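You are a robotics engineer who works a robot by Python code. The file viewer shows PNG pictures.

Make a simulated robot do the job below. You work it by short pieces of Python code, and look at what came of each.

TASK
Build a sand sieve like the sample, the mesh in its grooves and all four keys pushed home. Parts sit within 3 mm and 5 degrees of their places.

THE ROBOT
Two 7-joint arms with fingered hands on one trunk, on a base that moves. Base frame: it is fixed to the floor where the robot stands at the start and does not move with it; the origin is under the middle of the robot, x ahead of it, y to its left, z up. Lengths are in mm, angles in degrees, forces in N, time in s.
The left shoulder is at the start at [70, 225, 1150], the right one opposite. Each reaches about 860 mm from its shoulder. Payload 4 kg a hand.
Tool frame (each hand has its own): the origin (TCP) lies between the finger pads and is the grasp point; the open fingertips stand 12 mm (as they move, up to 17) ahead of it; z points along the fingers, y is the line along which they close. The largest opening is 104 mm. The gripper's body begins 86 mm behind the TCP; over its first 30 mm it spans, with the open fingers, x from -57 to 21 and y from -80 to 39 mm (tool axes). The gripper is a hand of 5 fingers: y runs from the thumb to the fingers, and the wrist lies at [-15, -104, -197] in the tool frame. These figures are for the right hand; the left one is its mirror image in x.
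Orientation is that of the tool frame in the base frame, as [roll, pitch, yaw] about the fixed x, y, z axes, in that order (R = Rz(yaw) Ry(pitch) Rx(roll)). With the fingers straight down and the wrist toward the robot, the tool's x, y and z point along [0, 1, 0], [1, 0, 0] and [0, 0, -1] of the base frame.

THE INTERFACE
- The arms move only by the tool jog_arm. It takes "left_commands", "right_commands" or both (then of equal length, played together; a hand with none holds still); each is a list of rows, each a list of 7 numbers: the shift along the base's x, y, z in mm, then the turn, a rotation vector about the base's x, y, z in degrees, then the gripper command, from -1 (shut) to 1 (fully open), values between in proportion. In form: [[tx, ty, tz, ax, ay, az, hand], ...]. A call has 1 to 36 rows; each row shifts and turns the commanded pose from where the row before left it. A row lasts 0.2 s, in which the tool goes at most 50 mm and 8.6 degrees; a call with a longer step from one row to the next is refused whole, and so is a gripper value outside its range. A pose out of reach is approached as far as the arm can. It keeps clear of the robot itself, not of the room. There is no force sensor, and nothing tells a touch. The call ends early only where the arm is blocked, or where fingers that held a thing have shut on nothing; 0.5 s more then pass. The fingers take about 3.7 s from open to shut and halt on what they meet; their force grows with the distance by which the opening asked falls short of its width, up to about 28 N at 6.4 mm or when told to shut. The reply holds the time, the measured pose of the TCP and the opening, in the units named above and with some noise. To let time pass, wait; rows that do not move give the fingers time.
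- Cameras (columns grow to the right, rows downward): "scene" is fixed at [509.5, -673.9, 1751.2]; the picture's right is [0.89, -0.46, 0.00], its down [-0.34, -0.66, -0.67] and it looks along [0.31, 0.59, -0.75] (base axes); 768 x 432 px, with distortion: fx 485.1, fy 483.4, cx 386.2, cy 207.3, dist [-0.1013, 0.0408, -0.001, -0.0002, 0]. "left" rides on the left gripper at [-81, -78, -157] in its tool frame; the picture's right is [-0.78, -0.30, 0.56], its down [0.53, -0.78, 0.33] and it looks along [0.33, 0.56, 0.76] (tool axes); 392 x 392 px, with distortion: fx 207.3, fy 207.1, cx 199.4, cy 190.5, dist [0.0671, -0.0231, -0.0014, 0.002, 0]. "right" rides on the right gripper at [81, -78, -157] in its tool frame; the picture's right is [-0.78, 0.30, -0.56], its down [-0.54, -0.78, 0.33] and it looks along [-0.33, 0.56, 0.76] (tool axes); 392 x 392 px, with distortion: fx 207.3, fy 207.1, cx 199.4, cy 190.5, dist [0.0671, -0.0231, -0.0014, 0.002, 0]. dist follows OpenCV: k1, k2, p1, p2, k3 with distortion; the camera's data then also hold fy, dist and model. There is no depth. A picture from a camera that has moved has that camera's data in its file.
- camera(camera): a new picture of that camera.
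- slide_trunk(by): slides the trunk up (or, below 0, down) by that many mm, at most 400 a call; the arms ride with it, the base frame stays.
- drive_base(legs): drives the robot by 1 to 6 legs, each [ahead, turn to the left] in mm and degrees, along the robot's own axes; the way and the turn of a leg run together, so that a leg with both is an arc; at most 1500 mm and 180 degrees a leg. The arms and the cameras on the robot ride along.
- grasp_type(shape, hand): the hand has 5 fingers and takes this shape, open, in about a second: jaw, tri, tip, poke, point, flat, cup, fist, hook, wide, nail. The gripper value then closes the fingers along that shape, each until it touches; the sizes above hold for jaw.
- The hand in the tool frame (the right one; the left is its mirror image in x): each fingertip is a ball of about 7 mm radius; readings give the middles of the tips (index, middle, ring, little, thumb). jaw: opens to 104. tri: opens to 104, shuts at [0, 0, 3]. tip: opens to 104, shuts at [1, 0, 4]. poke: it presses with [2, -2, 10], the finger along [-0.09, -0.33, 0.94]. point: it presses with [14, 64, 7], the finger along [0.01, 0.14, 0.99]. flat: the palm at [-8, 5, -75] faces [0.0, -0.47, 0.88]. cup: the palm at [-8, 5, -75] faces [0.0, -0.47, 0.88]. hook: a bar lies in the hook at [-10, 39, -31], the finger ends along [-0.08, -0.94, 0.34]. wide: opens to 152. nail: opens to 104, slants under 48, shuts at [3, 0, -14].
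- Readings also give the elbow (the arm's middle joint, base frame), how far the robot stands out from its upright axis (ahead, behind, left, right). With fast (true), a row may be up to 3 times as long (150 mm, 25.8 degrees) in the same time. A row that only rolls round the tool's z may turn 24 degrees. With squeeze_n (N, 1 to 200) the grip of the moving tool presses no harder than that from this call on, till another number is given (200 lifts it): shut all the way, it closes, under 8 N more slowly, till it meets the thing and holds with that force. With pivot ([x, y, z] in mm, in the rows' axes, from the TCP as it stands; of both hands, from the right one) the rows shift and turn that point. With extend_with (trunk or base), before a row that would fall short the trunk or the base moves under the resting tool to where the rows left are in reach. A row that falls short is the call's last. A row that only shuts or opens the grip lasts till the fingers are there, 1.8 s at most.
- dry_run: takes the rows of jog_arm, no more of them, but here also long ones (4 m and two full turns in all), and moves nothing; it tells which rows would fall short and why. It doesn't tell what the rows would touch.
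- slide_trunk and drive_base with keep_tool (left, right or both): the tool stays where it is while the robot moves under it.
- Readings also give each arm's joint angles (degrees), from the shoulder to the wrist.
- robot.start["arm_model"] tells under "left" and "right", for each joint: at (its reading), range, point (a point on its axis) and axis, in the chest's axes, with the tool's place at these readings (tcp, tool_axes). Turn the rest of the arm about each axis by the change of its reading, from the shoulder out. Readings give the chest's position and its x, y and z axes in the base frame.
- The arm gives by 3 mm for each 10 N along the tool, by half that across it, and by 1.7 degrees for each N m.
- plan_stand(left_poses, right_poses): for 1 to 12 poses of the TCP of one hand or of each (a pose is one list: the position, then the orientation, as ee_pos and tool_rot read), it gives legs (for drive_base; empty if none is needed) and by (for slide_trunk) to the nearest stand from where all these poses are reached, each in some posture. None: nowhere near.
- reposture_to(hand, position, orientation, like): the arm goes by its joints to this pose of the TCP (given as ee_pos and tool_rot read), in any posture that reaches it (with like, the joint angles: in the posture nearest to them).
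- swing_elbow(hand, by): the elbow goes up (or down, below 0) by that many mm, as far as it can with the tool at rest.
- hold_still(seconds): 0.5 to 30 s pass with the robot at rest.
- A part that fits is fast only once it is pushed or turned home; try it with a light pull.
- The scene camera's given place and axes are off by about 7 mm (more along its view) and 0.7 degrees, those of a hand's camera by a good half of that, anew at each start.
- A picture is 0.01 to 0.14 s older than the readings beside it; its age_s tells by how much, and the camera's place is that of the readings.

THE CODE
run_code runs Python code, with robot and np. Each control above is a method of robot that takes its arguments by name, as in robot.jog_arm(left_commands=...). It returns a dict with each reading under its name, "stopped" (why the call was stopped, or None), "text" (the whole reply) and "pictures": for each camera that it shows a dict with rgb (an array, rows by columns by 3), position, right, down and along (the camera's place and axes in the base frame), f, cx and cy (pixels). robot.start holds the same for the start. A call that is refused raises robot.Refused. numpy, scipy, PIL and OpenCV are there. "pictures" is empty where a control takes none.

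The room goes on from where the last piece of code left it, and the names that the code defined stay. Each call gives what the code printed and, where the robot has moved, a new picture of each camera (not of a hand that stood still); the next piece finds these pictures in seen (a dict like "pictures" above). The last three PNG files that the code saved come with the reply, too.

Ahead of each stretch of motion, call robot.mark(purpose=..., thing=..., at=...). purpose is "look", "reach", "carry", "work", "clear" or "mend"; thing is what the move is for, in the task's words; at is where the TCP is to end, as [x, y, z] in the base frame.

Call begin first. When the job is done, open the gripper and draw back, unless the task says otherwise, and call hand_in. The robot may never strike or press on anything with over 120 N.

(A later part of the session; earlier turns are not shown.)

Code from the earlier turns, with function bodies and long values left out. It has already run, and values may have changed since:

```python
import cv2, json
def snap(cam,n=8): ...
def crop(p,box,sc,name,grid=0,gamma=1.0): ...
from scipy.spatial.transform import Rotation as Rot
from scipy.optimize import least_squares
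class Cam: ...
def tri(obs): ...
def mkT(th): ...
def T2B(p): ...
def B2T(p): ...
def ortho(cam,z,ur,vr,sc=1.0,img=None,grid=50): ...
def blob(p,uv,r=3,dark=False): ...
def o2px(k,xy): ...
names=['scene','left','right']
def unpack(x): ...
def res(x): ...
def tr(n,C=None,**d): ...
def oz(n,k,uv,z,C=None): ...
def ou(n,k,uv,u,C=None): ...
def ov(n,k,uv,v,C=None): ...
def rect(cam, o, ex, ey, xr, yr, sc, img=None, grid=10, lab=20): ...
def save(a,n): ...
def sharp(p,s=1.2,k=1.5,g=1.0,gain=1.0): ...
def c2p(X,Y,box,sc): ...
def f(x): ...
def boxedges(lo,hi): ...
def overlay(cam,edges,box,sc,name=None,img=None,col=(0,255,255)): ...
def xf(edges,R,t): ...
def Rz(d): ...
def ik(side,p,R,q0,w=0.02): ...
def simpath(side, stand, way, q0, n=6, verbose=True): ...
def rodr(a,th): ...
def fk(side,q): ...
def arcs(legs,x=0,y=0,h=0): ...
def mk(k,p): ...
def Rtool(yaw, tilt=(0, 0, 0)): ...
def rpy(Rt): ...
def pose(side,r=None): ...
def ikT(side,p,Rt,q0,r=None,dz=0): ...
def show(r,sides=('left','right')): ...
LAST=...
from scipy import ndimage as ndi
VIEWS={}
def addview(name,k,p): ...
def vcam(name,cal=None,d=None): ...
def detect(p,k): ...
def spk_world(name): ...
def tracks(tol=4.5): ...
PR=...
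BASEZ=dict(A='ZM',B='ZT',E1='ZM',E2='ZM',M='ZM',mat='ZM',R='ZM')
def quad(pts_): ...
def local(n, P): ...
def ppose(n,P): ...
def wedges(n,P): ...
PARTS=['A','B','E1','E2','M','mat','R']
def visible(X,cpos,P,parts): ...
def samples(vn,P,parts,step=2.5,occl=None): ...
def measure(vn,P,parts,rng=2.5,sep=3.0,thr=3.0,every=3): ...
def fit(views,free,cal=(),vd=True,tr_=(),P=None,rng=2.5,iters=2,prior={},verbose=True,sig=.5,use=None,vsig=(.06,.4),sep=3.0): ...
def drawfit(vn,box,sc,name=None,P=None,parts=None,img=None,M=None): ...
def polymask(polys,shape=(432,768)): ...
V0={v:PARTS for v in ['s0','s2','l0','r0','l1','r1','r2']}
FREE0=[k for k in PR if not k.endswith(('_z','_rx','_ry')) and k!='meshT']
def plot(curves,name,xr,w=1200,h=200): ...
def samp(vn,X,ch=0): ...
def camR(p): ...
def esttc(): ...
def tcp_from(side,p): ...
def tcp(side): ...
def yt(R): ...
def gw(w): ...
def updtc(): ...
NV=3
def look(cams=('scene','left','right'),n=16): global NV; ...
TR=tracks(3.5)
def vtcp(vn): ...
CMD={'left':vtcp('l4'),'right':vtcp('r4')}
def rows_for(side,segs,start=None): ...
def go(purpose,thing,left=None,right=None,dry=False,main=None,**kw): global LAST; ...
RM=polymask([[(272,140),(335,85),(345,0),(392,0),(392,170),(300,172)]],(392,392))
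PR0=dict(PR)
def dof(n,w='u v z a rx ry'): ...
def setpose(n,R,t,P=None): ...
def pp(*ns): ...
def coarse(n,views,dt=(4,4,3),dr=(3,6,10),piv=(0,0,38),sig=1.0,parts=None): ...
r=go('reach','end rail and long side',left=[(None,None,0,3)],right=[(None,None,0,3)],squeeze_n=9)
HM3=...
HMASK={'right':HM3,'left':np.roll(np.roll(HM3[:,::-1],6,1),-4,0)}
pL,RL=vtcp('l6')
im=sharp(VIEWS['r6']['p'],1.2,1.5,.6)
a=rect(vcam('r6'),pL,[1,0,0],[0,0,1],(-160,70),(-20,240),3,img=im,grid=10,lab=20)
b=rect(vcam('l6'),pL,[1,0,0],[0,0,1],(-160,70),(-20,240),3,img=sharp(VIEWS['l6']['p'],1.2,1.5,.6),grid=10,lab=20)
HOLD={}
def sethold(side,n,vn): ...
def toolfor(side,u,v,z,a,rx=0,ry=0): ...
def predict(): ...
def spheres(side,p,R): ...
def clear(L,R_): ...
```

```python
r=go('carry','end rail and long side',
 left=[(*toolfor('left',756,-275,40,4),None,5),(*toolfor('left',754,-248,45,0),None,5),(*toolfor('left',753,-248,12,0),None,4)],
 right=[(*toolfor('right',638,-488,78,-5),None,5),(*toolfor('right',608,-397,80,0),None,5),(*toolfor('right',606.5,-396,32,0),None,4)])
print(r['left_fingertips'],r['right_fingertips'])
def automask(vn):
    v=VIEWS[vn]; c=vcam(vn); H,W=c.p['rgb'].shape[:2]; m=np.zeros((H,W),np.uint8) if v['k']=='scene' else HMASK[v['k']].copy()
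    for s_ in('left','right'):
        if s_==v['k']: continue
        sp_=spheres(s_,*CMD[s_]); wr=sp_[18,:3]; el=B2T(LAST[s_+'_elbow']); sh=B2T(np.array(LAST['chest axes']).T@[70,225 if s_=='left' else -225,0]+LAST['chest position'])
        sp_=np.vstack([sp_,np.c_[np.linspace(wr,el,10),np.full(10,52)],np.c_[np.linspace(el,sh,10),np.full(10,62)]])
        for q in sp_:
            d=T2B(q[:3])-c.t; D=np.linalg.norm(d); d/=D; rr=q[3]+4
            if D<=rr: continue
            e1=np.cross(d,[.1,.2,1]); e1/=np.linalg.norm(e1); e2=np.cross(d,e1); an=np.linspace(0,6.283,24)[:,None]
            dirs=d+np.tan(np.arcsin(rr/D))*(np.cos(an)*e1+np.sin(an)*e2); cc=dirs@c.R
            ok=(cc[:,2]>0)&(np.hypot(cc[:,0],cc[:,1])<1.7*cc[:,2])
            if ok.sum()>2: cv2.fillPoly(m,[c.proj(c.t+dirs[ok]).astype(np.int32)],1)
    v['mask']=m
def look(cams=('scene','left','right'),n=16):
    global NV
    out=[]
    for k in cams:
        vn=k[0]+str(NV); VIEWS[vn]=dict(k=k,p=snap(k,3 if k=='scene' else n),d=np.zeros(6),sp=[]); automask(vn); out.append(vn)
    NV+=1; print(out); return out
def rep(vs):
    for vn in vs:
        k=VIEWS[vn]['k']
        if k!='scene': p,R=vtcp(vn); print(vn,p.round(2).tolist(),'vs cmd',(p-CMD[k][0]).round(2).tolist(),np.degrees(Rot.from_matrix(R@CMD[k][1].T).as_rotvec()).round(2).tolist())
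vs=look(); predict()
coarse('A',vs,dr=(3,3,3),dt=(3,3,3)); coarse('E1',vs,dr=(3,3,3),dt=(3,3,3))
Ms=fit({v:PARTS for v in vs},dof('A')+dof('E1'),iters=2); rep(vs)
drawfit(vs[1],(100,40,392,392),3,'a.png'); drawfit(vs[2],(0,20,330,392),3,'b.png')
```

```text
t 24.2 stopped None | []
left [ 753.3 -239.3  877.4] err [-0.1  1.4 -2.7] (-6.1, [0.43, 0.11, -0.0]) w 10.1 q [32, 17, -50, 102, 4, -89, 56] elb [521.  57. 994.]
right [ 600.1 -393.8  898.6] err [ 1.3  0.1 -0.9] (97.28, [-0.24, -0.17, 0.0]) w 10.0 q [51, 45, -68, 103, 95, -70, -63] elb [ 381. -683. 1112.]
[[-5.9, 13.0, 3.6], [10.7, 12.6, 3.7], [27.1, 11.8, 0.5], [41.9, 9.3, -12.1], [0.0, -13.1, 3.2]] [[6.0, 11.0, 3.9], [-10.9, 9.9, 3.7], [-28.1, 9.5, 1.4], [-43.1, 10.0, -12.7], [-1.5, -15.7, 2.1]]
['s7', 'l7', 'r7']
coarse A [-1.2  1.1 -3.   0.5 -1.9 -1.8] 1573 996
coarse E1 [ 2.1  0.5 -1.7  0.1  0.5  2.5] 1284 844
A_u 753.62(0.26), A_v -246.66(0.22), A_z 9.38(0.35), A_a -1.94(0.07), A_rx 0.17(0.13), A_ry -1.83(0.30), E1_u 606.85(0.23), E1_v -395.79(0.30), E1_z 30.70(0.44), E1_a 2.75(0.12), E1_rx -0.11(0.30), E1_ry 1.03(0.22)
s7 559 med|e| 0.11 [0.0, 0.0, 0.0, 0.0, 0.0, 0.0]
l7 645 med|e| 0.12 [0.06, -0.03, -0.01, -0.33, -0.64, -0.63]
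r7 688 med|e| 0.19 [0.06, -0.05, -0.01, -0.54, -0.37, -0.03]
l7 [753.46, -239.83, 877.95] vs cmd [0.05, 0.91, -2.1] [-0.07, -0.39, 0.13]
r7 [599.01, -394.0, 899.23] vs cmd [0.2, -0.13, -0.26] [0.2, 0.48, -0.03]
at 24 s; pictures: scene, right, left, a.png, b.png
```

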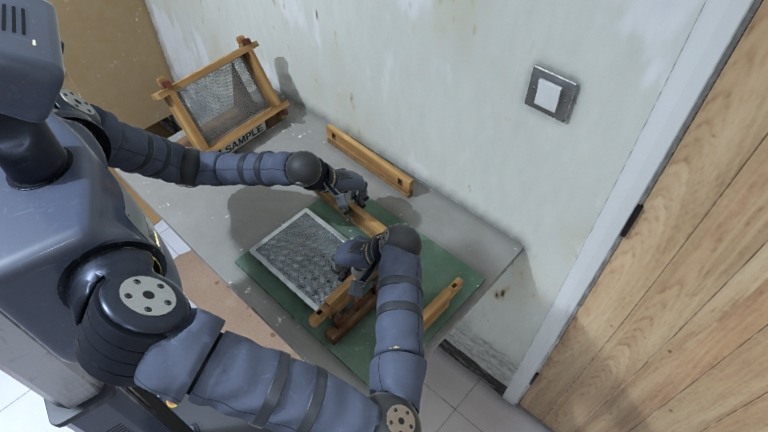

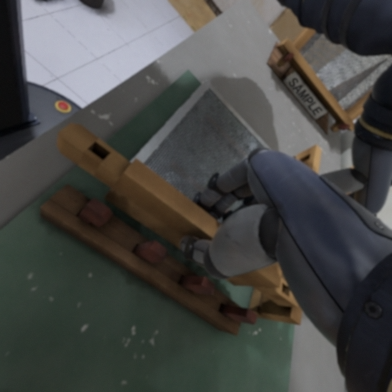

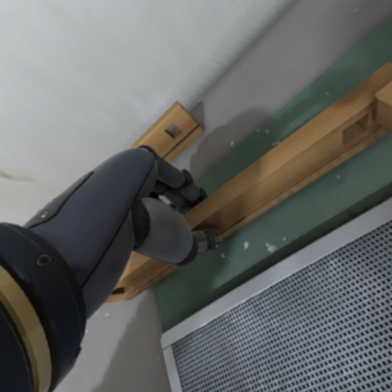

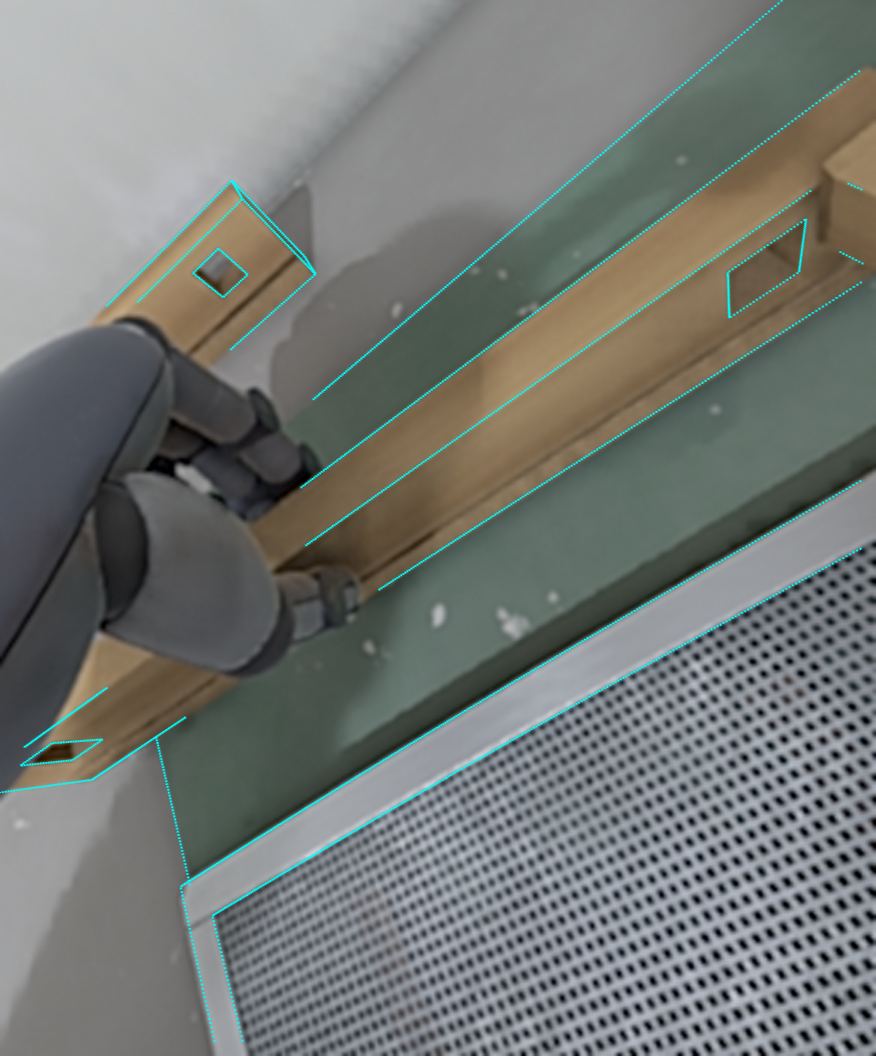

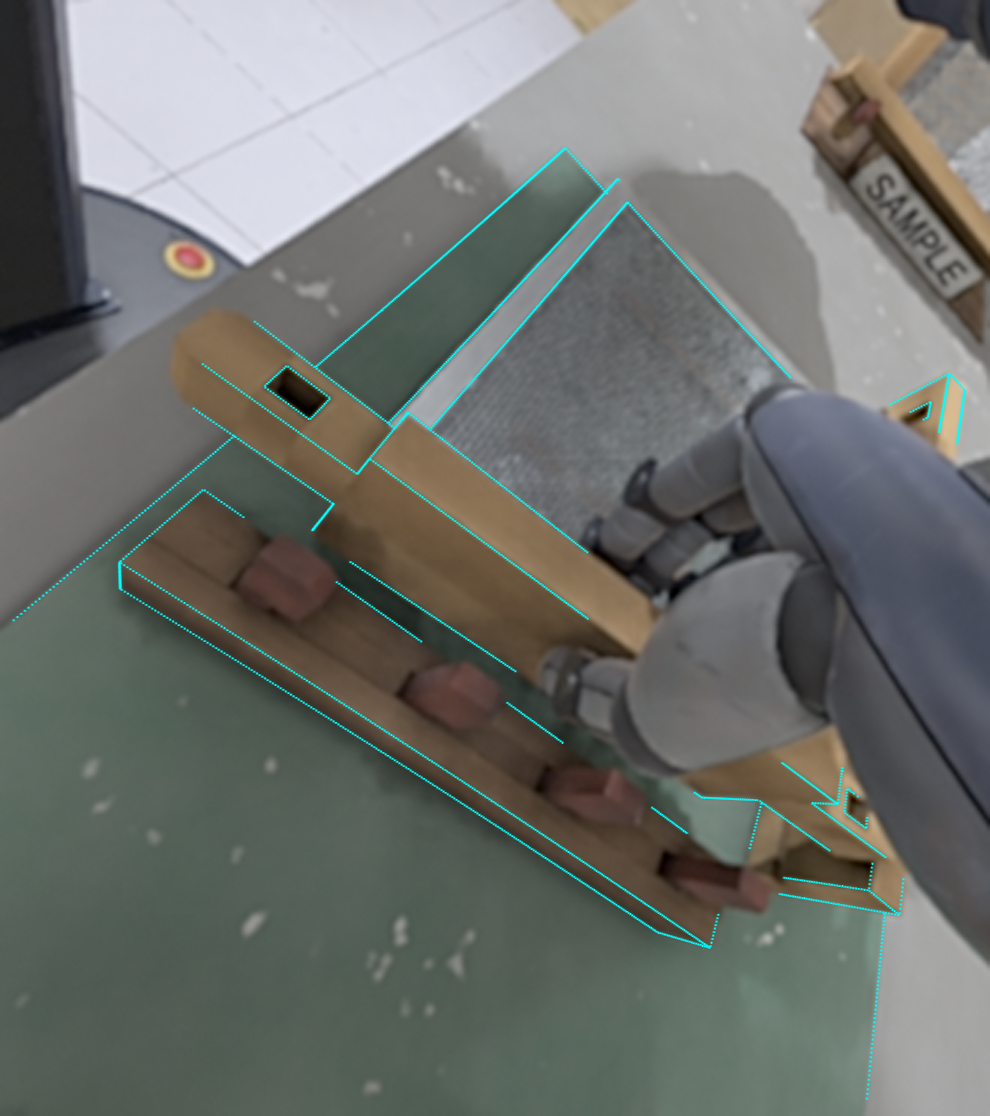

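```python
R,t=ppose('A',PR)
p=snap('right',48); VIEWS['r7']['p']=p; VIEWS['r7'].pop('spl',None)
im=sharp(p,1.2,1.8,.6,1.6)
a=rect(vcam('r7'),t+R@[0,-159.8,0],R[:,0],R[:,2],(-30,20),(-10,70),10,img=im,grid=5,lab=10)
b=rect(vcam('r7'),t+R@[-8,0,0],-R[:,1],R[:,2],(110,180),(-10,70),10,img=im,grid=5,lab=10)
save(np.hstack([a,b]),'a.png'); crop(im,(225,265,310,335),12,'b.png')
```

```text
at 24 s; pictures: a.png, b.png
```

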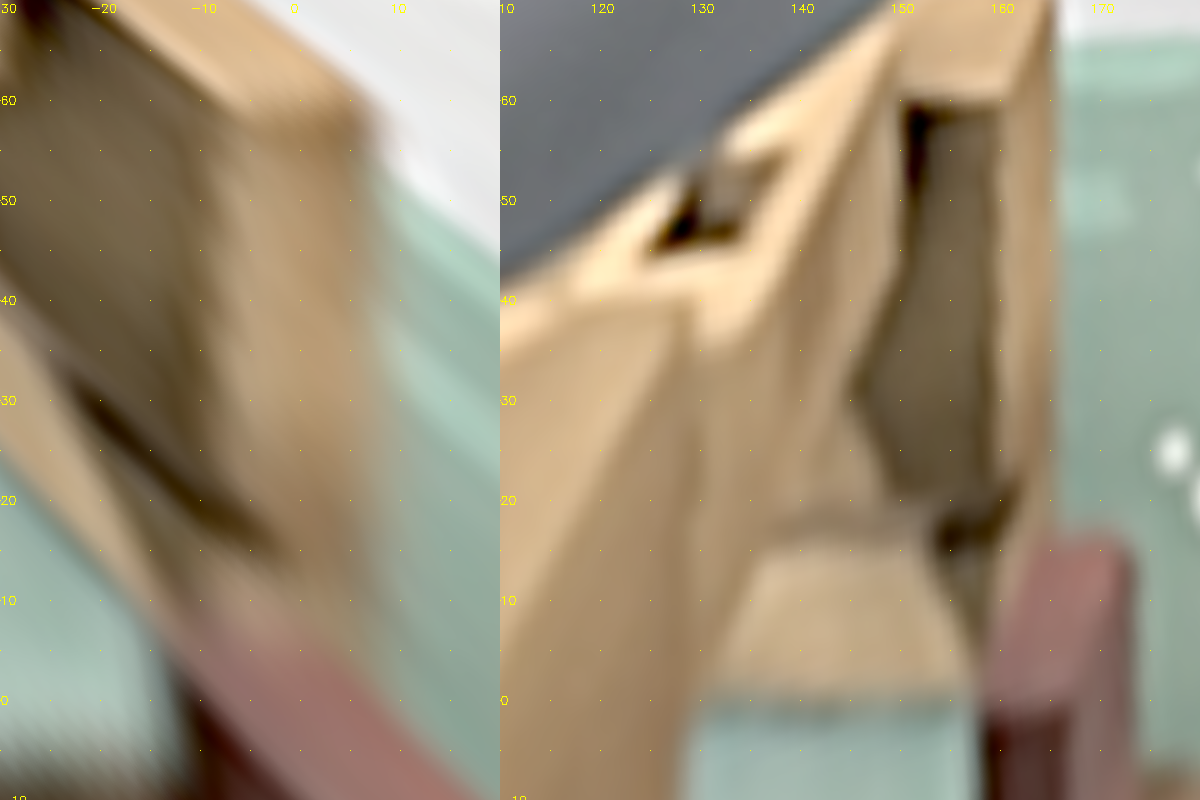

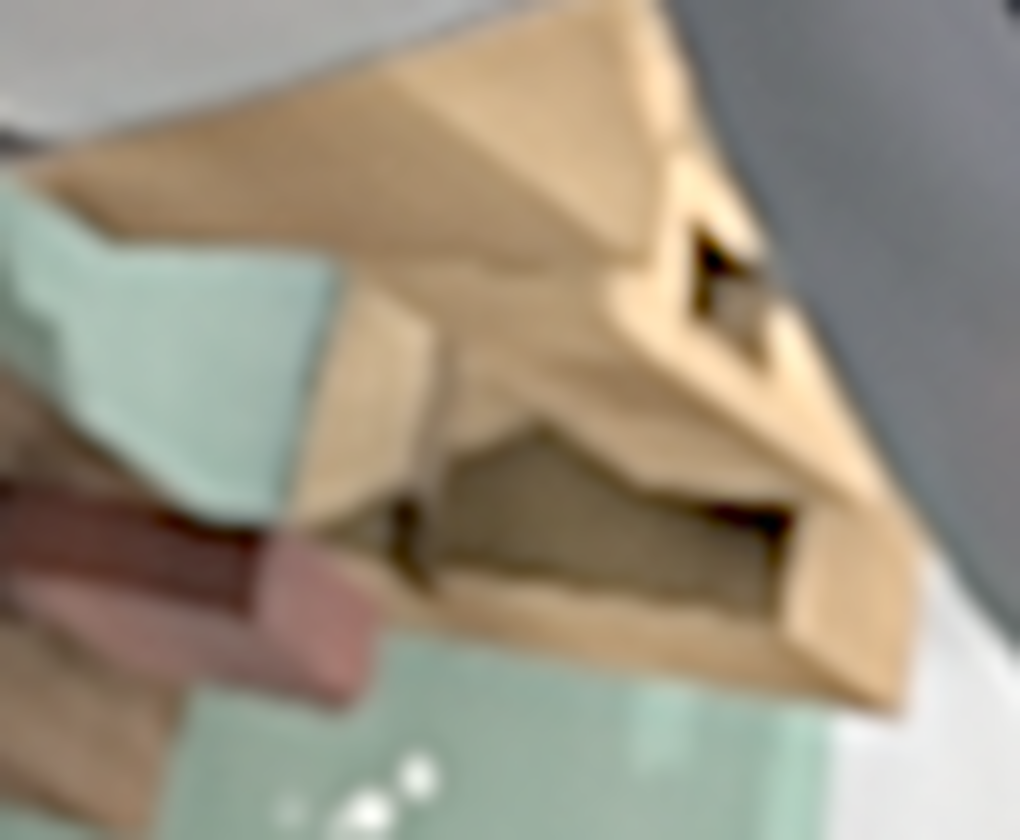

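```python
_local=local
def local(n,P):
    if n=='M':
        a,b,z=P['meshU'],P['meshV'],P['meshZ']; bx=[([-a,-b,z-P['meshT']],[a,b,z])]
        zz=[z-P['meshT'],z]
        e=[]
        for zc in zz: e+=[(np.array(p,float),np.array(q,float)) for p,q in [((-a+4,-b,zc),(a-4,-b,zc)),((a,-b+4,zc),(a,b-4,zc)),((a-4,b,zc),(-a+4,b,zc)),((-a,b-4,zc),(-a,-b+4,zc))]]
        a-=P['rim'];b-=P['rim']; e+=quad([(-a,-b,z),(a,-b,z),(a,b,z),(-a,b,z)]); zi=z-P['rimD']; e+=quad([(-a,-b,zi),(a,-b,zi),(a,b,zi),(-a,b,zi)])
        return e,bx
    return _local(n,P)
_samples=samples
def samples(vn,P,parts,**k):
    o,uv,nr=_samples(vn,P,parts,**k)
    if 'M' in parts:
        R,t=ppose('M',P); c=(B2T(vcam(vn).t)-t)@R; a,b=P['meshU'],P['meshV']; out=[c[1]<-b,c[0]>a,c[1]>b,c[0]<-a]
        a-=P['rim'];b-=P['rim']; oi=[c[1]<-b,c[0]>a,c[1]>b,c[0]<-a]
        good=[i if out[i] else 4+i for i in range(4)]+[8+i if oi[i] else 12+i for i in range(4)]
        ok=(o[:,0]!=parts.index('M'))|np.isin(o[:,1],good); o,uv,nr=o[ok],uv[ok],nr[ok]
    return o,uv,nr
_visible=visible
def visible(X,cpos,P,parts):
    if 'M' not in parts: return _visible(X,cpos,P,parts)
    R,t=ppose('M',P); l=(X-t)@R; own=(np.abs(l[:,0])<P['meshU']+.01)&(np.abs(l[:,1])<P['meshV']+.01)&(l[:,2]>P['meshZ']-P['meshT']-.01)
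    return _visible(X,cpos,P,[n for n in parts if n!='M'])&(own|_visible(X,cpos,P,['M']))
PR0['rimD']=PR['rimD']=1.0; PR0['meshT']=3
Ms=fit(V0,FREE0+['meshT','rimD'],cal=names,tr_=TR,iters=3,P=PR0)
```

```text
ZT 818.77(1.79), ZM 827.83(1.78), sL 159.80(0.23), sT 16.14(0.15), sH 59.35(0.20), mc 128.01(0.20), mw 16.80(0.18), mz0 28.38(0.38), mz1 50.01(0.30), eL 84.74(0.16), eT 16.29(0.10), eH 59.29(0.31), tz0 28.17(0.51), tz1 49.85(0.30), tL 130.00(5.00), tT 16.49(0.11), h0 100.25(0.21), h1 111.63(0.22), hw 7.93(0.14), meshU 90.04(0.15), meshV 125.19(0.19), rim 11.90(0.12), meshZ 21.14(0.26), A_u 756.66(0.44), A_v -290.60(0.41), A_a 0.01(0.08), B_u 925.27(0.70), B_v -122.87(0.61), B_a -1.85(0.10), E1_u 641.52(0.32), E1_v -490.50(0.33), E1_a -0.01(0.09), E2_u 641.50(0.33), E2_v -548.58(0.33), E2_a -0.05(0.08), M_u 606.40(0.43), M_v -255.71(0.41), M_a -0.05(0.09), mat_u 661.63(0.42), mat_v -346.05(0.42), mat_a 0.01(0.10), matU 179.37(0.29), matV 229.43(0.35), R_u 603.78(0.43), R_v -427.20(0.41), R_a -0.03(0.16), rU 109.87(0.32), rV 13.58(0.17), rH 28.69(0.39), meshT 1.12(0.37), rimD 0.28(0.28)
scene [-0.83, -0.02, -0.31, 1.34, -6.39, -3.46] [0.07, 0.08, 0.06, 1.43, 1.71, 1.7]
left [-0.28, 0.06, -0.45, -1.27, 4.77, -4.35] [0.07, 0.07, 0.07, 1.07, 0.74, 1.4]
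right [-0.2, 0.44, 0.0, -0.01, 2.41, 4.54] [0.06, 0.05, 0.06, 1.02, 0.69, 1.37]
s0 1015 med|e| 0.10 [0.0, 0.0, 0.0, 0.0, 0.0, 0.0]
s2 937 med|e| 0.10 [0.0, 0.0, 0.0, 0.0, 0.0, 0.0]
l0 451 med|e| 0.10 [0.03, 0.01, -0.03, 0.07, -0.34, 0.42]
r0 628 med|e| 0.11 [0.03, 0.07, -0.01, 0.49, -0.13, -0.2]
l1 279 med|e| 0.11 [-0.03, -0.07, 0.01, -0.47, 0.09, 0.11]
r1 346 med|e| 0.19 [0.0, -0.05, 0.01, -0.14, -0.13, -0.44]
r2 853 med|e| 0.11 [-0.04, -0.01, -0.04, 0.08, 0.22, 0.46]
l3 520 med|e| 0.10 [-0.0, 0.06, -0.01, 0.3, -0.2, -0.63]
r3 1063 med|e| 0.11 [-0.02, 0.02, 0.06, 0.08, 0.47, 0.41]
l4 629 med|e| 0.10 [-0.01, -0.0, 0.01, 0.07, 0.56, 0.04]
r4 1121 med|e| 0.11 [0.01, -0.02, -0.02, -0.51, -0.38, -0.17]
at 24 s; pictures: none, as the robot has not moved
```

```python
for k in PR0:
    if not k.startswith(('A_','E1_')): PR[k]=PR0[k]
STATIC=[]
def upd(free,cs=(),verbose=True,cams=('scene','left','right'),n=16,**kw):
    global vs
    vs=look(cams,n); predict()
    for n_ in cs: coarse(n_,vs,dr=(3,3,3),dt=(3,3,3))
    fit({v:PARTS for v in vs},free,iters=3,verbose=verbose,**kw); rep(vs); rebase()
def rebase():
    for vn in vs:
        k=VIEWS[vn]['k']
        if k!='scene':
            CMD[k]=vtcp(vn)
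            if k in HOLD: sethold(k,HOLD[k][0],vn)
fit({v:PARTS for v in vs},dof('A')+dof('E1'),iters=1,verbose=False); rebase()
r=go('carry','end rail and long side',left=[(*toolfor('left',750,-248,4,0),None,5)],right=[(*toolfor('right',606.4,-395,22,0),None,2),(*toolfor('right',606.4,-392,3.9,0),None,4)])
print(r['left_fingertips'],r['right_fingertips'])
upd(dof('A')+dof('E1')+dof('M','u v a'),cs=('A','E1'))
drawfit(vs[1],(100,40,392,392),3,'a.png'); drawfit(vs[2],(0,20,330,392),3,'b.png')
```

```text
t 25.8 stopped None | []
left [ 750.7 -241.7  871.8] err [-0.3 -0.6 -0.8] (-4.27, [0.2, 2.17, -0.0]) w 10.2 q [32, 16, -49, 100, 5, -90, 57] elb [524.  50. 992.]
right [ 598.6 -390.   872.3] err [ 0.6 -0.1  0.1] (94.53, [-0.16, -1.36, 0.0]) w 10.2 q [48, 45, -69, 103, 91, -65, -62] elb [ 372. -680. 1101.]
[[-5.9, 14.4, 3.6], [9.2, 13.0, 4.2], [26.9, 12.3, 1.5], [43.2, 9.5, -12.3], [0.0, -13.1, 3.2]] [[6.0, 11.0, 3.9], [-10.9, 9.9, 3.7], [-28.1, 9.5, 1.4], [-43.1, 10.0, -12.7], [-1.2, -15.7, 2.5]]
['s8', 'l8', 'r8']
coarse A [-0.8 -0.6  1.8 -0.4  0.2 -0.5] 1639 1553
coarse E1 [ 0.3 -1.3  2.  -2.3 -0.4 -0.3] 1261 1187
A_u 750.26(0.29), A_v -248.83(0.22), A_z 4.76(0.39), A_a -0.39(0.09), A_rx -0.36(0.18), A_ry 0.53(0.29), E1_u 606.97(0.25), E1_v -393.45(0.46), E1_z 4.00(0.47), E1_a -0.39(0.14), E1_rx -0.34(0.46), E1_ry -0.50(0.25), M_u 606.33(0.17), M_v -255.77(0.31), M_a -0.07(0.09)
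s8 593 med|e| 0.10 [0.0, 0.0, 0.0, 0.0, 0.0, 0.0]
l8 669 med|e| 0.10 [0.02, -0.09, 0.02, -1.02, -0.35, 0.02]
r8 755 med|e| 0.20 [-0.11, -0.07, -0.05, -0.58, 0.83, 0.26]
l8 [751.56, -241.82, 873.24] vs cmd [0.59, -0.77, 0.59] [0.06, 0.25, -0.07]
r8 [598.18, -390.83, 872.2] vs cmd [0.21, -0.96, -0.05] [-0.09, -0.22, -0.03]
at 26 s; pictures: scene, right, left, a.png, b.png
```

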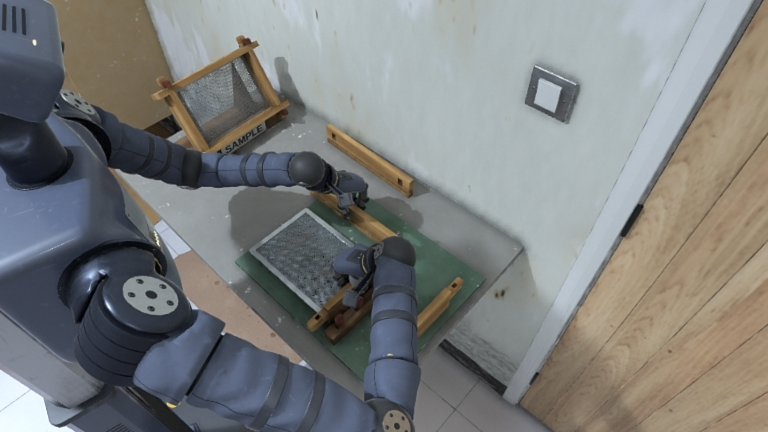

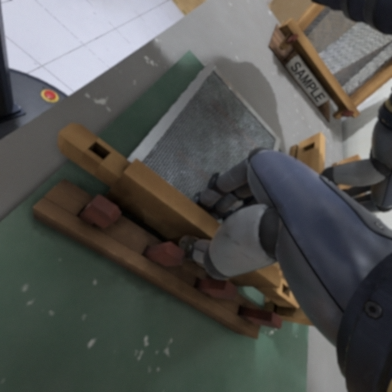

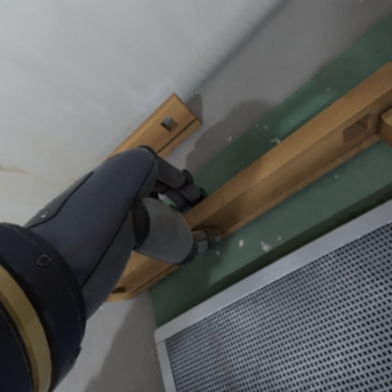

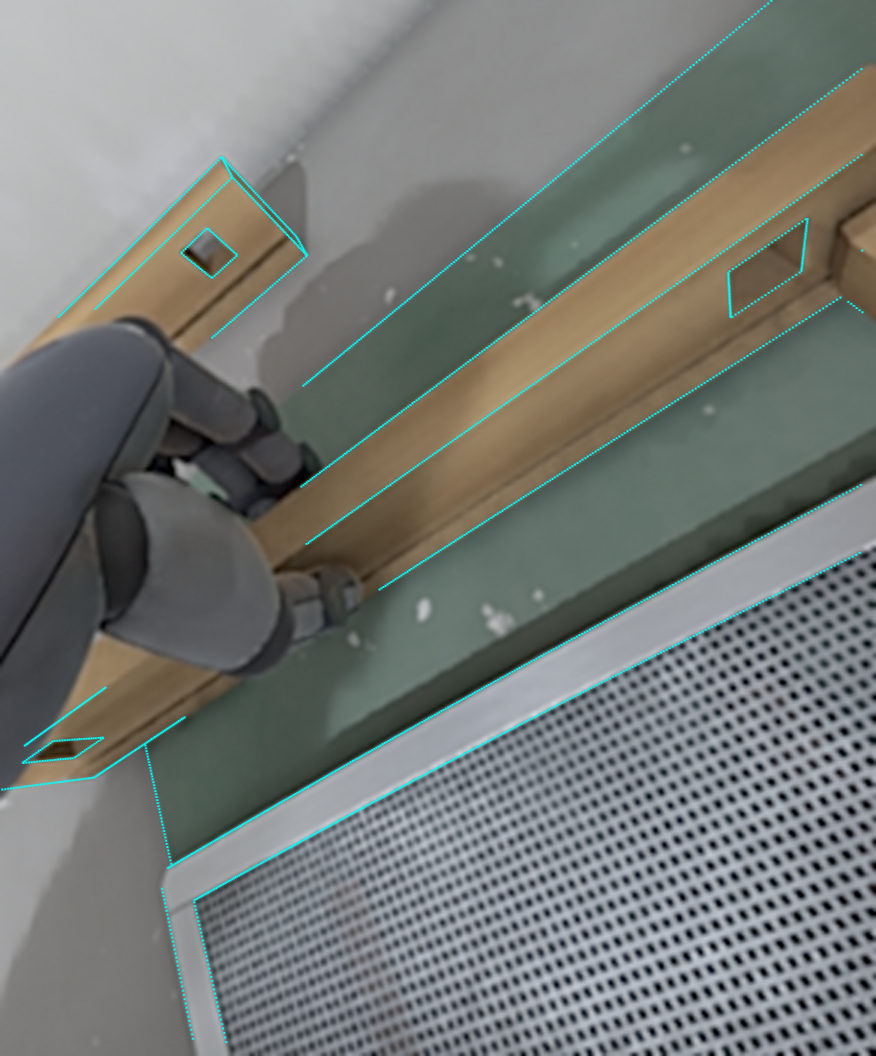

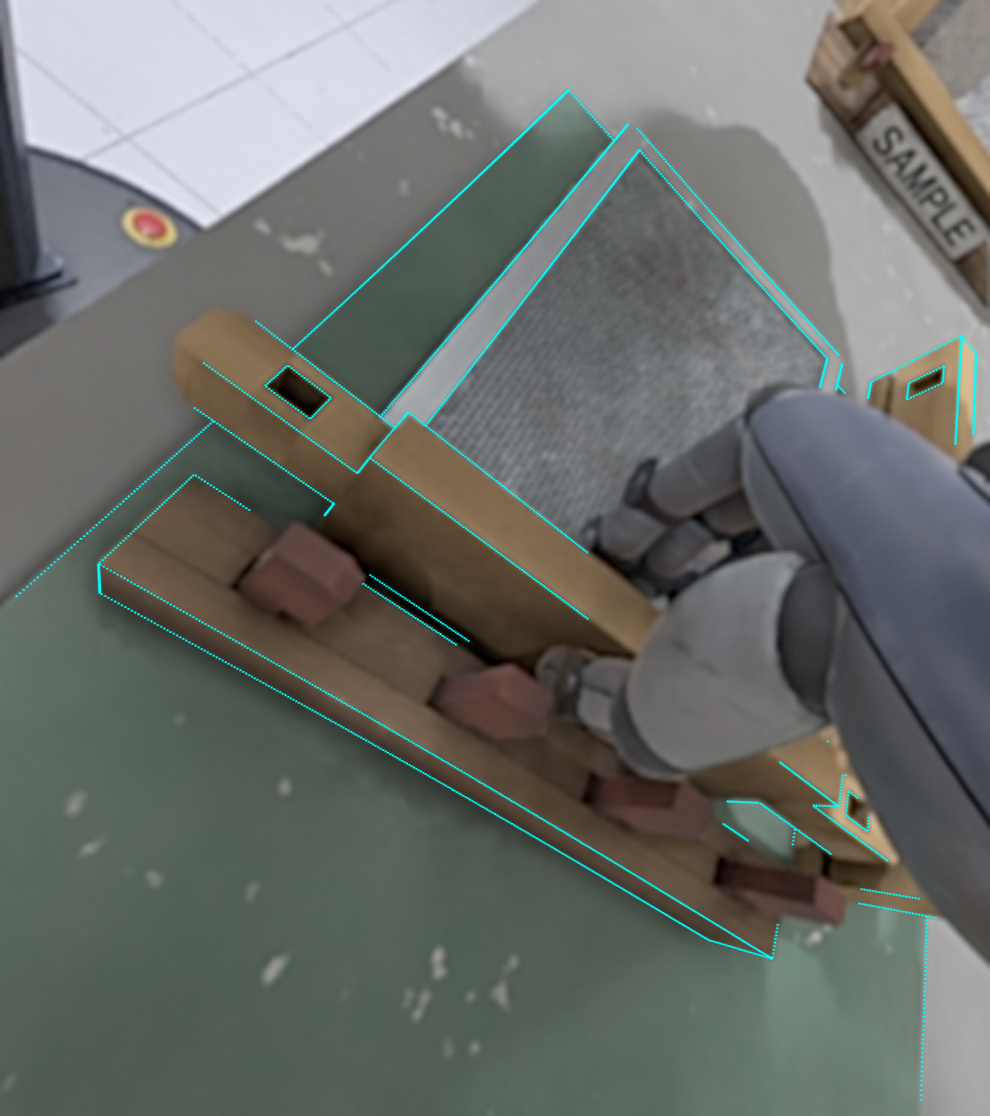

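```python
import inspect
def patch(vn,X,half,res=.5):
    g=np.arange(-half,half+1e-6,res); U,V=np.meshgrid(g,g,indexing='ij'); P3=np.stack([U+X[0],V+X[1],np.full_like(U,X[2])],-1)
    uv=vcam(vn).proj(T2B(P3.reshape(-1,3))).reshape(U.shape+(2,)).astype(np.float32)
    v=VIEWS[vn]
    if 'g' not in v: v['g']=np.ascontiguousarray(v['p']['f32'][...,0])
    return cv2.remap(v['g'],uv[...,0],uv[...,1],cv2.INTER_CUBIC)
def lmvis(vn,X,P,half=8):
    c=vcam(vn); Q=X+np.array([[a,b,.2] for a in(-half,0,half) for b in(-half,0,half)]); cc=(T2B(Q)-c.t)@c.R
    if (cc[:,2]<10).any() or (np.hypot(cc[:,0],cc[:,1])>1.4*cc[:,2]).any(): return False
    uv=c.proj(T2B(Q)); H,W=c.p['rgb'].shape[:2]
    if (uv<2).any() or (uv[:,0]>W-3).any() or (uv[:,1]>H-3).any(): return False
    m=VIEWS[vn].get('mask',HMASK.get(VIEWS[vn]['k']))
    if m is not None and m[uv[:,1].astype(int),uv[:,0].astype(int)].any(): return False
    return visible(Q,B2T(c.t),P,PARTS).all()
def lmmatch(vn,L,P,thr=.8):
    if not lmvis(vn,L['X0'],P): return None
    a=patch(vn,L['X0'],9); m=cv2.matchTemplate(a,L['T'],cv2.TM_CCOEFF_NORMED); i,j=np.unravel_index(m.argmax(),m.shape)
    if m[i,j]<thr or i in(0,m.shape[0]-1) or j in(0,m.shape[1]-1): return None
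    di=.5*(m[i-1,j]-m[i+1,j])/(m[i-1,j]-2*m[i,j]+m[i+1,j]); dj=.5*(m[i,j-1]-m[i,j+1])/(m[i,j-1]-2*m[i,j]+m[i,j+1])
    c=(m.shape[0]-1)/2
    return vcam(vn).proj(T2B(L['X0']+[(i+di-c)*.5,(j+dj-c)*.5,0]))
LM=[]
def lmadd(vn,P):
    v=VIEWS[vn]; g=v['p']['f32'][...,0]; d=ndi.gaussian_filter(g,1.1)-ndi.gaussian_filter(g,3); mx=(d==ndi.maximum_filter(d,7))&(d>1.5); c=vcam(vn)
    for y,x in sorted(zip(*np.nonzero(mx)),key=lambda q:-d[q]):
        if c.ray((x,y))[2]>-.45: continue
        X=B2T(c.onz((x,y),P['ZM'])); kind='m'
        if not(491<X[0]<833 and -568<X[1]<-125):
            X=B2T(c.onz((x,y),P['ZT'])); kind='t'
            if not(443<X[0]<970 and -580<X[1]<190) or (472<X[0]<851 and -586<X[1]<-107): continue
        if any(np.linalg.norm(L['X0']-X)<7 for L in LM) or not lmvis(vn,X,P): continue
        T=patch(vn,X,6); ring=np.r_[T[0],T[-1],T[:,0],T[:,-1]]; amp=T[12,12]-np.median(ring)
        if amp<6 or np.percentile(np.abs(ring-np.median(ring)),75)>.2*amp: continue
        LM.append(dict(X0=X,X=X.copy(),kind=kind,T=T,o={vn:np.array([x,y],float)}))
P7=dict(PR); P7.update(A_u=753.6,A_v=-246.7,A_z=9.4,A_a=-1.9,E1_v=-395.8,E1_z=30.7,E1_a=2.75)
PV={v:PR0 for v in V0}; PV.update(l7=P7,r7=P7,l8=dict(PR),r8=dict(PR))
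for vn in ['r8','l8','l4','r4','r7','l7','r3','l3','l1','r1','r2','l0','r0']: lmadd(vn,PV[vn])
for L in LM:
    for vn in PV:
        if vn not in L['o'] and vn!='s2':
            uv=lmmatch(vn,L,PV[vn])
            if uv is not None: L['o'][vn]=uv
print(len(LM),{vn:sum(vn in L['o'] and len(L['o'])>1 for L in LM) for vn in PV})
for L in LM:
    if len(L['o'])>1:
        W=np.array([B2T(vcam(n).onz(uv,L['X0'][2])) for n,uv in L['o'].items()]); print(L['kind'],W.mean(0)[:2],' '.join('%s %.1f,%.1f'%(n,*w[:2]) for n,w in zip(L['o'],W-W.mean(0))))
```

```text
54 {'s0': 26, 's2': 0, 'l0': 21, 'r0': 6, 'l1': 13, 'r1': 5, 'r2': 5, 'l3': 11, 'r3': 7, 'l4': 7, 'r4': 5, 'l7': 6, 'r7': 18, 'l8': 6, 'r8': 16}
m [ 579.5 -493.1] r8 -0.2,-0.0 r7 0.2,0.0
m [ 619.  -477.4] r8 -0.2,-0.0 r7 0.2,0.0
m [ 641.2 -479.4] r8 -0.2,-0.0 r7 0.2,0.0
m [ 557.7 -459.7] r8 -0.2,0.0 r7 0.2,-0.0
t [ 446.5 -313.3] r8 -0.2,0.3 r0 -0.0,-0.1 r2 -0.1,0.4 r3 0.2,-0.3 r4 0.1,-0.2 r7 0.1,-0.1
m [ 529.2 -485.7] r8 -0.2,0.0 r7 0.2,-0.0
m [ 544.6 -486.1] r8 -0.2,0.0 r7 0.2,-0.0
m [ 640.  -491.8] r8 -0.2,-0.0 r7 0.2,0.0
m [ 620.  -489.7] r8 -0.2,-0.0 r7 0.2,0.0
m [ 642.2 -471.2] r8 -0.3,-0.1 r1 0.2,0.1 r7 0.1,-0.0
m [ 565.4 -481. ] r8 -0.2,0.0 r7 0.2,-0.0
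m [ 632.5 -482.7] r8 -0.2,-0.0 r7 0.2,0.0
m [ 632.7 -494.4] r8 -0.2,-0.0 r7 0.2,0.0
t [ 464.5 -249.8] r8 -0.1,0.4 r2 -0.4,0.1 r3 0.2,-0.7 r4 0.1,0.0 r7 0.1,0.1
m [ 729.3 -251.6] l8 -0.1,-0.1 s0 0.1,0.1 l0 -0.1,-0.1 r0 -0.0,-0.3 l7 0.1,0.4
t [ 857.6 -302.9] l8 -0.1,-0.0 s0 -0.2,-0.0 l0 0.2,-0.5 l3 0.2,0.2 l4 -0.0,0.0 l7 -0.1,0.4
m [ 826.7 -343.3] l8 -0.2,-0.1 s0 0.1,-0.2 l0 0.3,-0.4 l3 -0.0,0.0 l4 0.0,0.1 l7 -0.1,0.5
m [ 807.3 -338.9] l8 -0.1,-0.1 l3 0.1,0.1
m [ 714.4 -270.1] l4 -0.6,-0.2 l0 0.3,0.0 l3 0.2,-0.1 l7 0.1,0.3 l8 -0.1,-0.1
m [ 736.  -356.6] l4 0.0,-0.0 l3 -0.0,0.0
m [ 815.7 -407.8] l4 -0.0,-0.1 l3 0.0,0.1
t [ 887.9 -496.2] l4 0.1,0.1 s0 -0.6,-0.3 l3 0.2,0.3 r3 0.3,-0.1
m [ 812.  -364.6] l4 0.3,0.1 l3 0.3,-0.1 l8 -0.6,-0.0
m [ 814.3 -523. ] r4 0.1,-0.0 s0 -0.3,-0.1 r1 0.1,0.2 r3 0.1,-0.0
t [ 459.2 -305.7] r7 0.1,-0.0 r0 0.1,-0.0 r2 -0.2,0.0 r3 0.2,-0.3 r4 0.1,0.0 r8 -0.2,0.3
m [ 521.6 -479.7] r7 0.1,-0.2 r0 -0.1,0.2
t [762.7 -12.8] l7 0.5,-0.4 s0 -0.1,-0.3 l0 -0.0,-0.6 l1 0.4,0.2 l3 0.4,0.0 r3 -0.7,-0.7 r4 -0.1,0.6 r7 -0.6,0.3 r8 0.3,0.8
m [ 652.2 -521.6] r3 -0.1,-0.0 r1 0.1,0.0
t [662.6 -53.6] l3 0.0,0.3 l0 -0.0,0.0 l1 0.0,-0.4
t [758.3  88.5] l1 -0.0,-0.1 s0 0.0,0.3 l0 -0.0,-0.2
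m [ 818.7 -135.7] l1 0.4,0.5 s0 -0.7,-0.4 l0 0.3,-0.1
t [782.6  85.6] l1 0.3,0.2 s0 0.0,-0.0 l0 0.3,0.2 r7 -0.7,-0.4
t [746.3 148.6] l1 -0.2,-0.4 s0 0.2,0.3 l0 0.0,0.1
t [773.8   8.8] l1 0.3,-0.4 s0 -0.2,0.1 l0 -0.1,0.2
t [742.8 103.3] l1 -0.3,-0.1 s0 0.2,0.1 l0 0.1,0.0
t [767.9  50. ] l1 0.1,-0.0 s0 -0.2,-0.1 l0 0.1,0.1
t [862.3 -62.5] l1 0.7,0.5 s0 0.4,0.8 r2 -1.0,-1.3
t [757.6 -92.9] l1 -0.3,-0.3 s0 0.2,0.0 l0 0.2,0.2
t [731.7  41.4] l1 0.3,0.1 s0 -0.2,-0.1 l0 -0.3,-0.0 l3 -0.0,0.1 l7 0.2,-0.2
t [831.6 -72.9] l1 0.3,0.1 s0 -0.3,-0.1
t [ 963.1 -578.8] r1 -0.2,0.3 s0 -0.3,-0.2 r0 0.2,0.3 r2 0.2,-0.4
m [ 817.5 -552.6] r1 -0.4,0.3 s0 0.4,-0.3
t [553.2  18.1] l0 -0.3,-0.1 s0 0.3,0.1
t [525.9  42.7] l0 -0.2,-0.0 s0 0.2,0.0
t [653.8 129.2] l0 0.2,-0.0 s0 -0.2,0.0
t [562.8   7.1] l0 -0.1,-0.2 s0 0.1,0.2
t [624.4 -93.6] l0 -0.5,-0.3 s0 0.5,0.3
t [585.1  87.4] l0 -0.1,0.2 s0 0.1,-0.2
t [ 454.1 -569.7] r0 0.2,0.4 s0 -0.2,-0.4
at 26 s; pictures: none, as the robot has not moved
```

```python
for L in LM:
    W=np.array([B2T(vcam(n).onz(uv,L['X0'][2])) for n,uv in L['o'].items()]); w=np.array([(vcam(n).ray(uv)[2]**2/(vcam(n).t[2]-820)*vcam(n).K[0,0])**1 for n,uv in L['o'].items()]); L['X']=(W*w[:,None]).sum(0)/w.sum()
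def fit(views,free,P=None,rng=2.5,iters=2,prior={},verbose=True,sig=.5,vsig=(.07,.55),sep=3.0,extra=None):
    P=PR if P is None else P; lo={}
    for vn in views:
        if VIEWS[vn]['k']=='scene': continue
        o=[(L['X'],lmmatch(vn,L,P)) for L in LM]; o=[q for q in o if q[1] is not None]
        if o: lo[vn]=(T2B(np.array([q[0] for q in o])),np.array([q[1] for q in o]))
    for it in range(iters):
        Ms=[measure(vn,P,parts,rng if it==0 else min(rng,1.5),sep) for vn,parts in views.items()]
        for m in Ms:
            eid=m['o'][:,0]*1000+m['o'][:,1]; _,inv,cn=np.unique(eid,return_inverse=True,return_counts=True)
            m['w']=np.minimum(m['g']/10,1)/sig/np.sqrt(1+cn[inv]/6.)
        hv=[vn for vn in views if VIEWS[vn]['k']!='scene']; allp=sorted({n for m in Ms for n in m['parts']})
        x0=np.r_[[P[k] for k in free],np.concatenate([VIEWS[v]['d'] for v in hv]+[[]])]
        if it==0: xi=x0.copy()
        def unp(x):
            Q=dict(P); Q.update(zip(free,x)); return Q,{v:x[len(free)+6*i:][:6] for i,v in enumerate(hv)}
        cache={}
        def rs(x):
            Q,dd=unp(x); key=tuple(x[:len(free)])
            if key not in cache: cache[key]={n:wedges(n,Q) for n in allp}
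            W=cache[key]; r=[]; cams={vn:vcam(vn,None,dd.get(vn)) for vn in views}
            for m in Ms:
                o=m['o']; X=np.zeros((len(o),3))
                if len(o)==0: continue
                for pi,n in enumerate(m['parts']):
                    k=o[:,0]==pi; E=W[n][o[k,1].astype(int)]; X[k]=E[:,0]+o[k,2:3]*(E[:,1]-E[:,0])
                e=((cams[m['vn']].proj(T2B(X))-m['uv'])*m['nr']).sum(1); m['e']=e
                r.append(e/(1+(e/.5)**2)**.4*m['w'])
            for vn,(X,uv) in lo.items(): e=(cams[vn].proj(X)-uv).ravel(); r.append(e/(1+(e/.5)**2)**.4/.2/np.sqrt(1+len(X)/10))
            for v in hv: r.append(dd[v]/np.repeat(vsig,3))
            r.append(np.array([(x[i]-(prior[k][0] if k in prior else xi[i]))/(prior[k][1] if k in prior else 5) for i,k in enumerate(free)]))
            if extra: r.append(np.array(extra(Q)))
            return np.concatenate(r)
        s=least_squares(rs,x0,max_nfev=10); rs(s.x); Q,dd=unp(s.x); P.update(Q)
        for v in hv: VIEWS[v]['d']=dd[v].copy()
    sd=np.sqrt(np.diag(np.linalg.inv(s.jac.T@s.jac)))
    if verbose:
        last=None;txt=''
        for i,k in enumerate(free):
            n=k.split('_')[0]; txt+=('\n'+n+':' if n!=last else '')+' %s %.2f(%.2f)'%(k.split('_')[-1],P[k],sd[i]); last=n
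        print(txt.strip()); print(' | '.join('%s n%d e%.2f lm%d'%(m['vn'],len(m['o']),np.median(np.abs(m.get('e',[0]))),len(lo.get(m['vn'],[[]])[0])) for m in Ms))
    return Ms
P7=dict(PR); P7.update(A_u=753.62,A_v=-246.66,A_z=9.38,A_a=-1.94,A_rx=.17,A_ry=-1.83,E1_u=606.85,E1_v=-395.79,E1_z=30.7,E1_a=2.75,E1_rx=-.11,E1_ry=1.03)
fit({v:PARTS for v in ['s7','l7','r7']},dof('A')+dof('E1'),P=P7)
for k in dof('M'): PR[k]=PR0[k]
fit({v:PARTS for v in vs},dof('A')+dof('E1'))
def inhand(n,vn,P):
    p,R=vtcp(vn); Rp,tp=ppose(n,P); return (R.T@(tp+Rp@[0,0,40]-p)).round(2).tolist(),Rot.from_matrix(R.T@Rp).as_euler('xyz',degrees=True).round(2).tolist()
print(inhand('E1','r7',P7),inhand('E1','r8',PR)); print(inhand('A','l7',P7),inhand('A','l8',PR)); rep(vs)
```

```text
A: u 753.29(0.24) v -246.81(0.17) z 9.65(0.31) a -1.95(0.07) rx 0.11(0.12) ry -1.76(0.29)
E1: u 606.72(0.17) v -395.88(0.28) z 30.81(0.39) a 2.69(0.11) rx -0.07(0.30) ry 0.96(0.20)
s7 n565 e0.10 lm0 | l7 n648 e0.10 lm6 | r7 n716 e0.19 lm18
A: u 750.35(0.23) v -248.78(0.16) z 4.72(0.36) a -0.36(0.08) rx -0.38(0.17) ry 0.56(0.29)
E1: u 607.16(0.17) v -393.40(0.45) z 3.89(0.45) a -0.39(0.13) rx -0.31(0.45) ry -0.56(0.24)
s8 n594 e0.10 lm0 | l8 n670 e0.10 lm6 | r8 n756 e0.20 lm16
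([-8.23, -2.89, 0.57], [-179.79, -1.09, -175.4]) ([-8.2, -3.02, 0.6], [179.99, -0.83, -175.06])
([-6.91, -0.47, 0.8], [179.73, 1.84, 85.84]) ([-6.85, -0.37, 0.77], [179.38, 1.57, 86.11])
l8 [751.64, -241.71, 873.32] vs cmd [0.07, 0.11, 0.08] [-0.02, 0.02, 0.02]
r8 [598.34, -390.83, 872.1] vs cmd [0.16, 0.0, -0.1] [-0.01, -0.02, 0.03]
at 26 s; pictures: none, as the robot has not moved
```

```python
PR['E1_ry']=-.45; PR['E1_z']=3.95; PR['E1_v']=-393.3; rebase()
r=go('carry','end rail',right=[(*toolfor('right',606.6,-390.5,4.0,0),None,3),(*toolfor('right',606.4,-384.8,4.1,0),None,5,'lin')])
print(r['left_fingertips'],r['right_fingertips'])
vs=look(); predict(); coarse('M',vs,dt=(2,5,0),dr=(0,0,1))
fit({v:PARTS for v in vs},dof('A')+dof('E1')+dof('M'),iters=3); rep(vs); rebase(); print('gap',PR['M_v']-PR['E1_v'])
drawfit(vs[1],(100,40,392,392),3,'a.png'); drawfit(vs[2],(0,20,330,392),3,'b.png')
```

```text
t 27.6 stopped None | []
right [ 598.4 -382.1  871.4] err [ 0.5  0.5 -1. ] (95.06, [0.17, -1.1, -0.0]) w 9.8 q [48, 44, -69, 103, 91, -65, -62] elb [ 376. -678. 1098.]
[[-5.9, 14.4, 3.6], [9.2, 13.0, 4.2], [26.8, 11.8, 0.1], [41.9, 9.7, -11.8], [0.0, -13.1, 3.2]] [[6.0, 11.0, 3.9], [-10.9, 9.9, 3.7], [-28.1, 9.5, 1.4], [-43.1, 10.0, -12.7], [-0.2, -16.3, 2.8]]
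['s9', 'l9', 'r9']
coarse M [-0.6  3.2 -0.  -0.   0.  -0.3] 3110 2720
A: u 750.56(0.27) v -248.65(0.18) z 4.77(0.31) a 0.08(0.08) rx 0.04(0.12) ry 0.40(0.30)
E1: u 606.39(0.17) v -384.61(0.40) z 3.77(0.40) a -0.28(0.12) rx 0.95(0.41) ry -0.39(0.22)
M: u 606.45(0.18) v -251.77(0.63) z -0.04(0.87) a -0.29(0.10) rx 0.14(0.48) ry 0.15(0.24)
s9 n596 e0.10 lm0 | l9 n664 e0.10 lm4 | r9 n779 e0.20 lm13
l9 [751.65, -241.62, 873.43] vs cmd [0.01, 0.09, 0.11] [0.02, -0.05, -0.02]
r9 [597.81, -382.56, 871.93] vs cmd [-0.08, 0.04, -0.4] [0.11, -0.14, 0.15]
gap 132.8406034321738
at 28 s; pictures: scene, right, a.png, b.png
```

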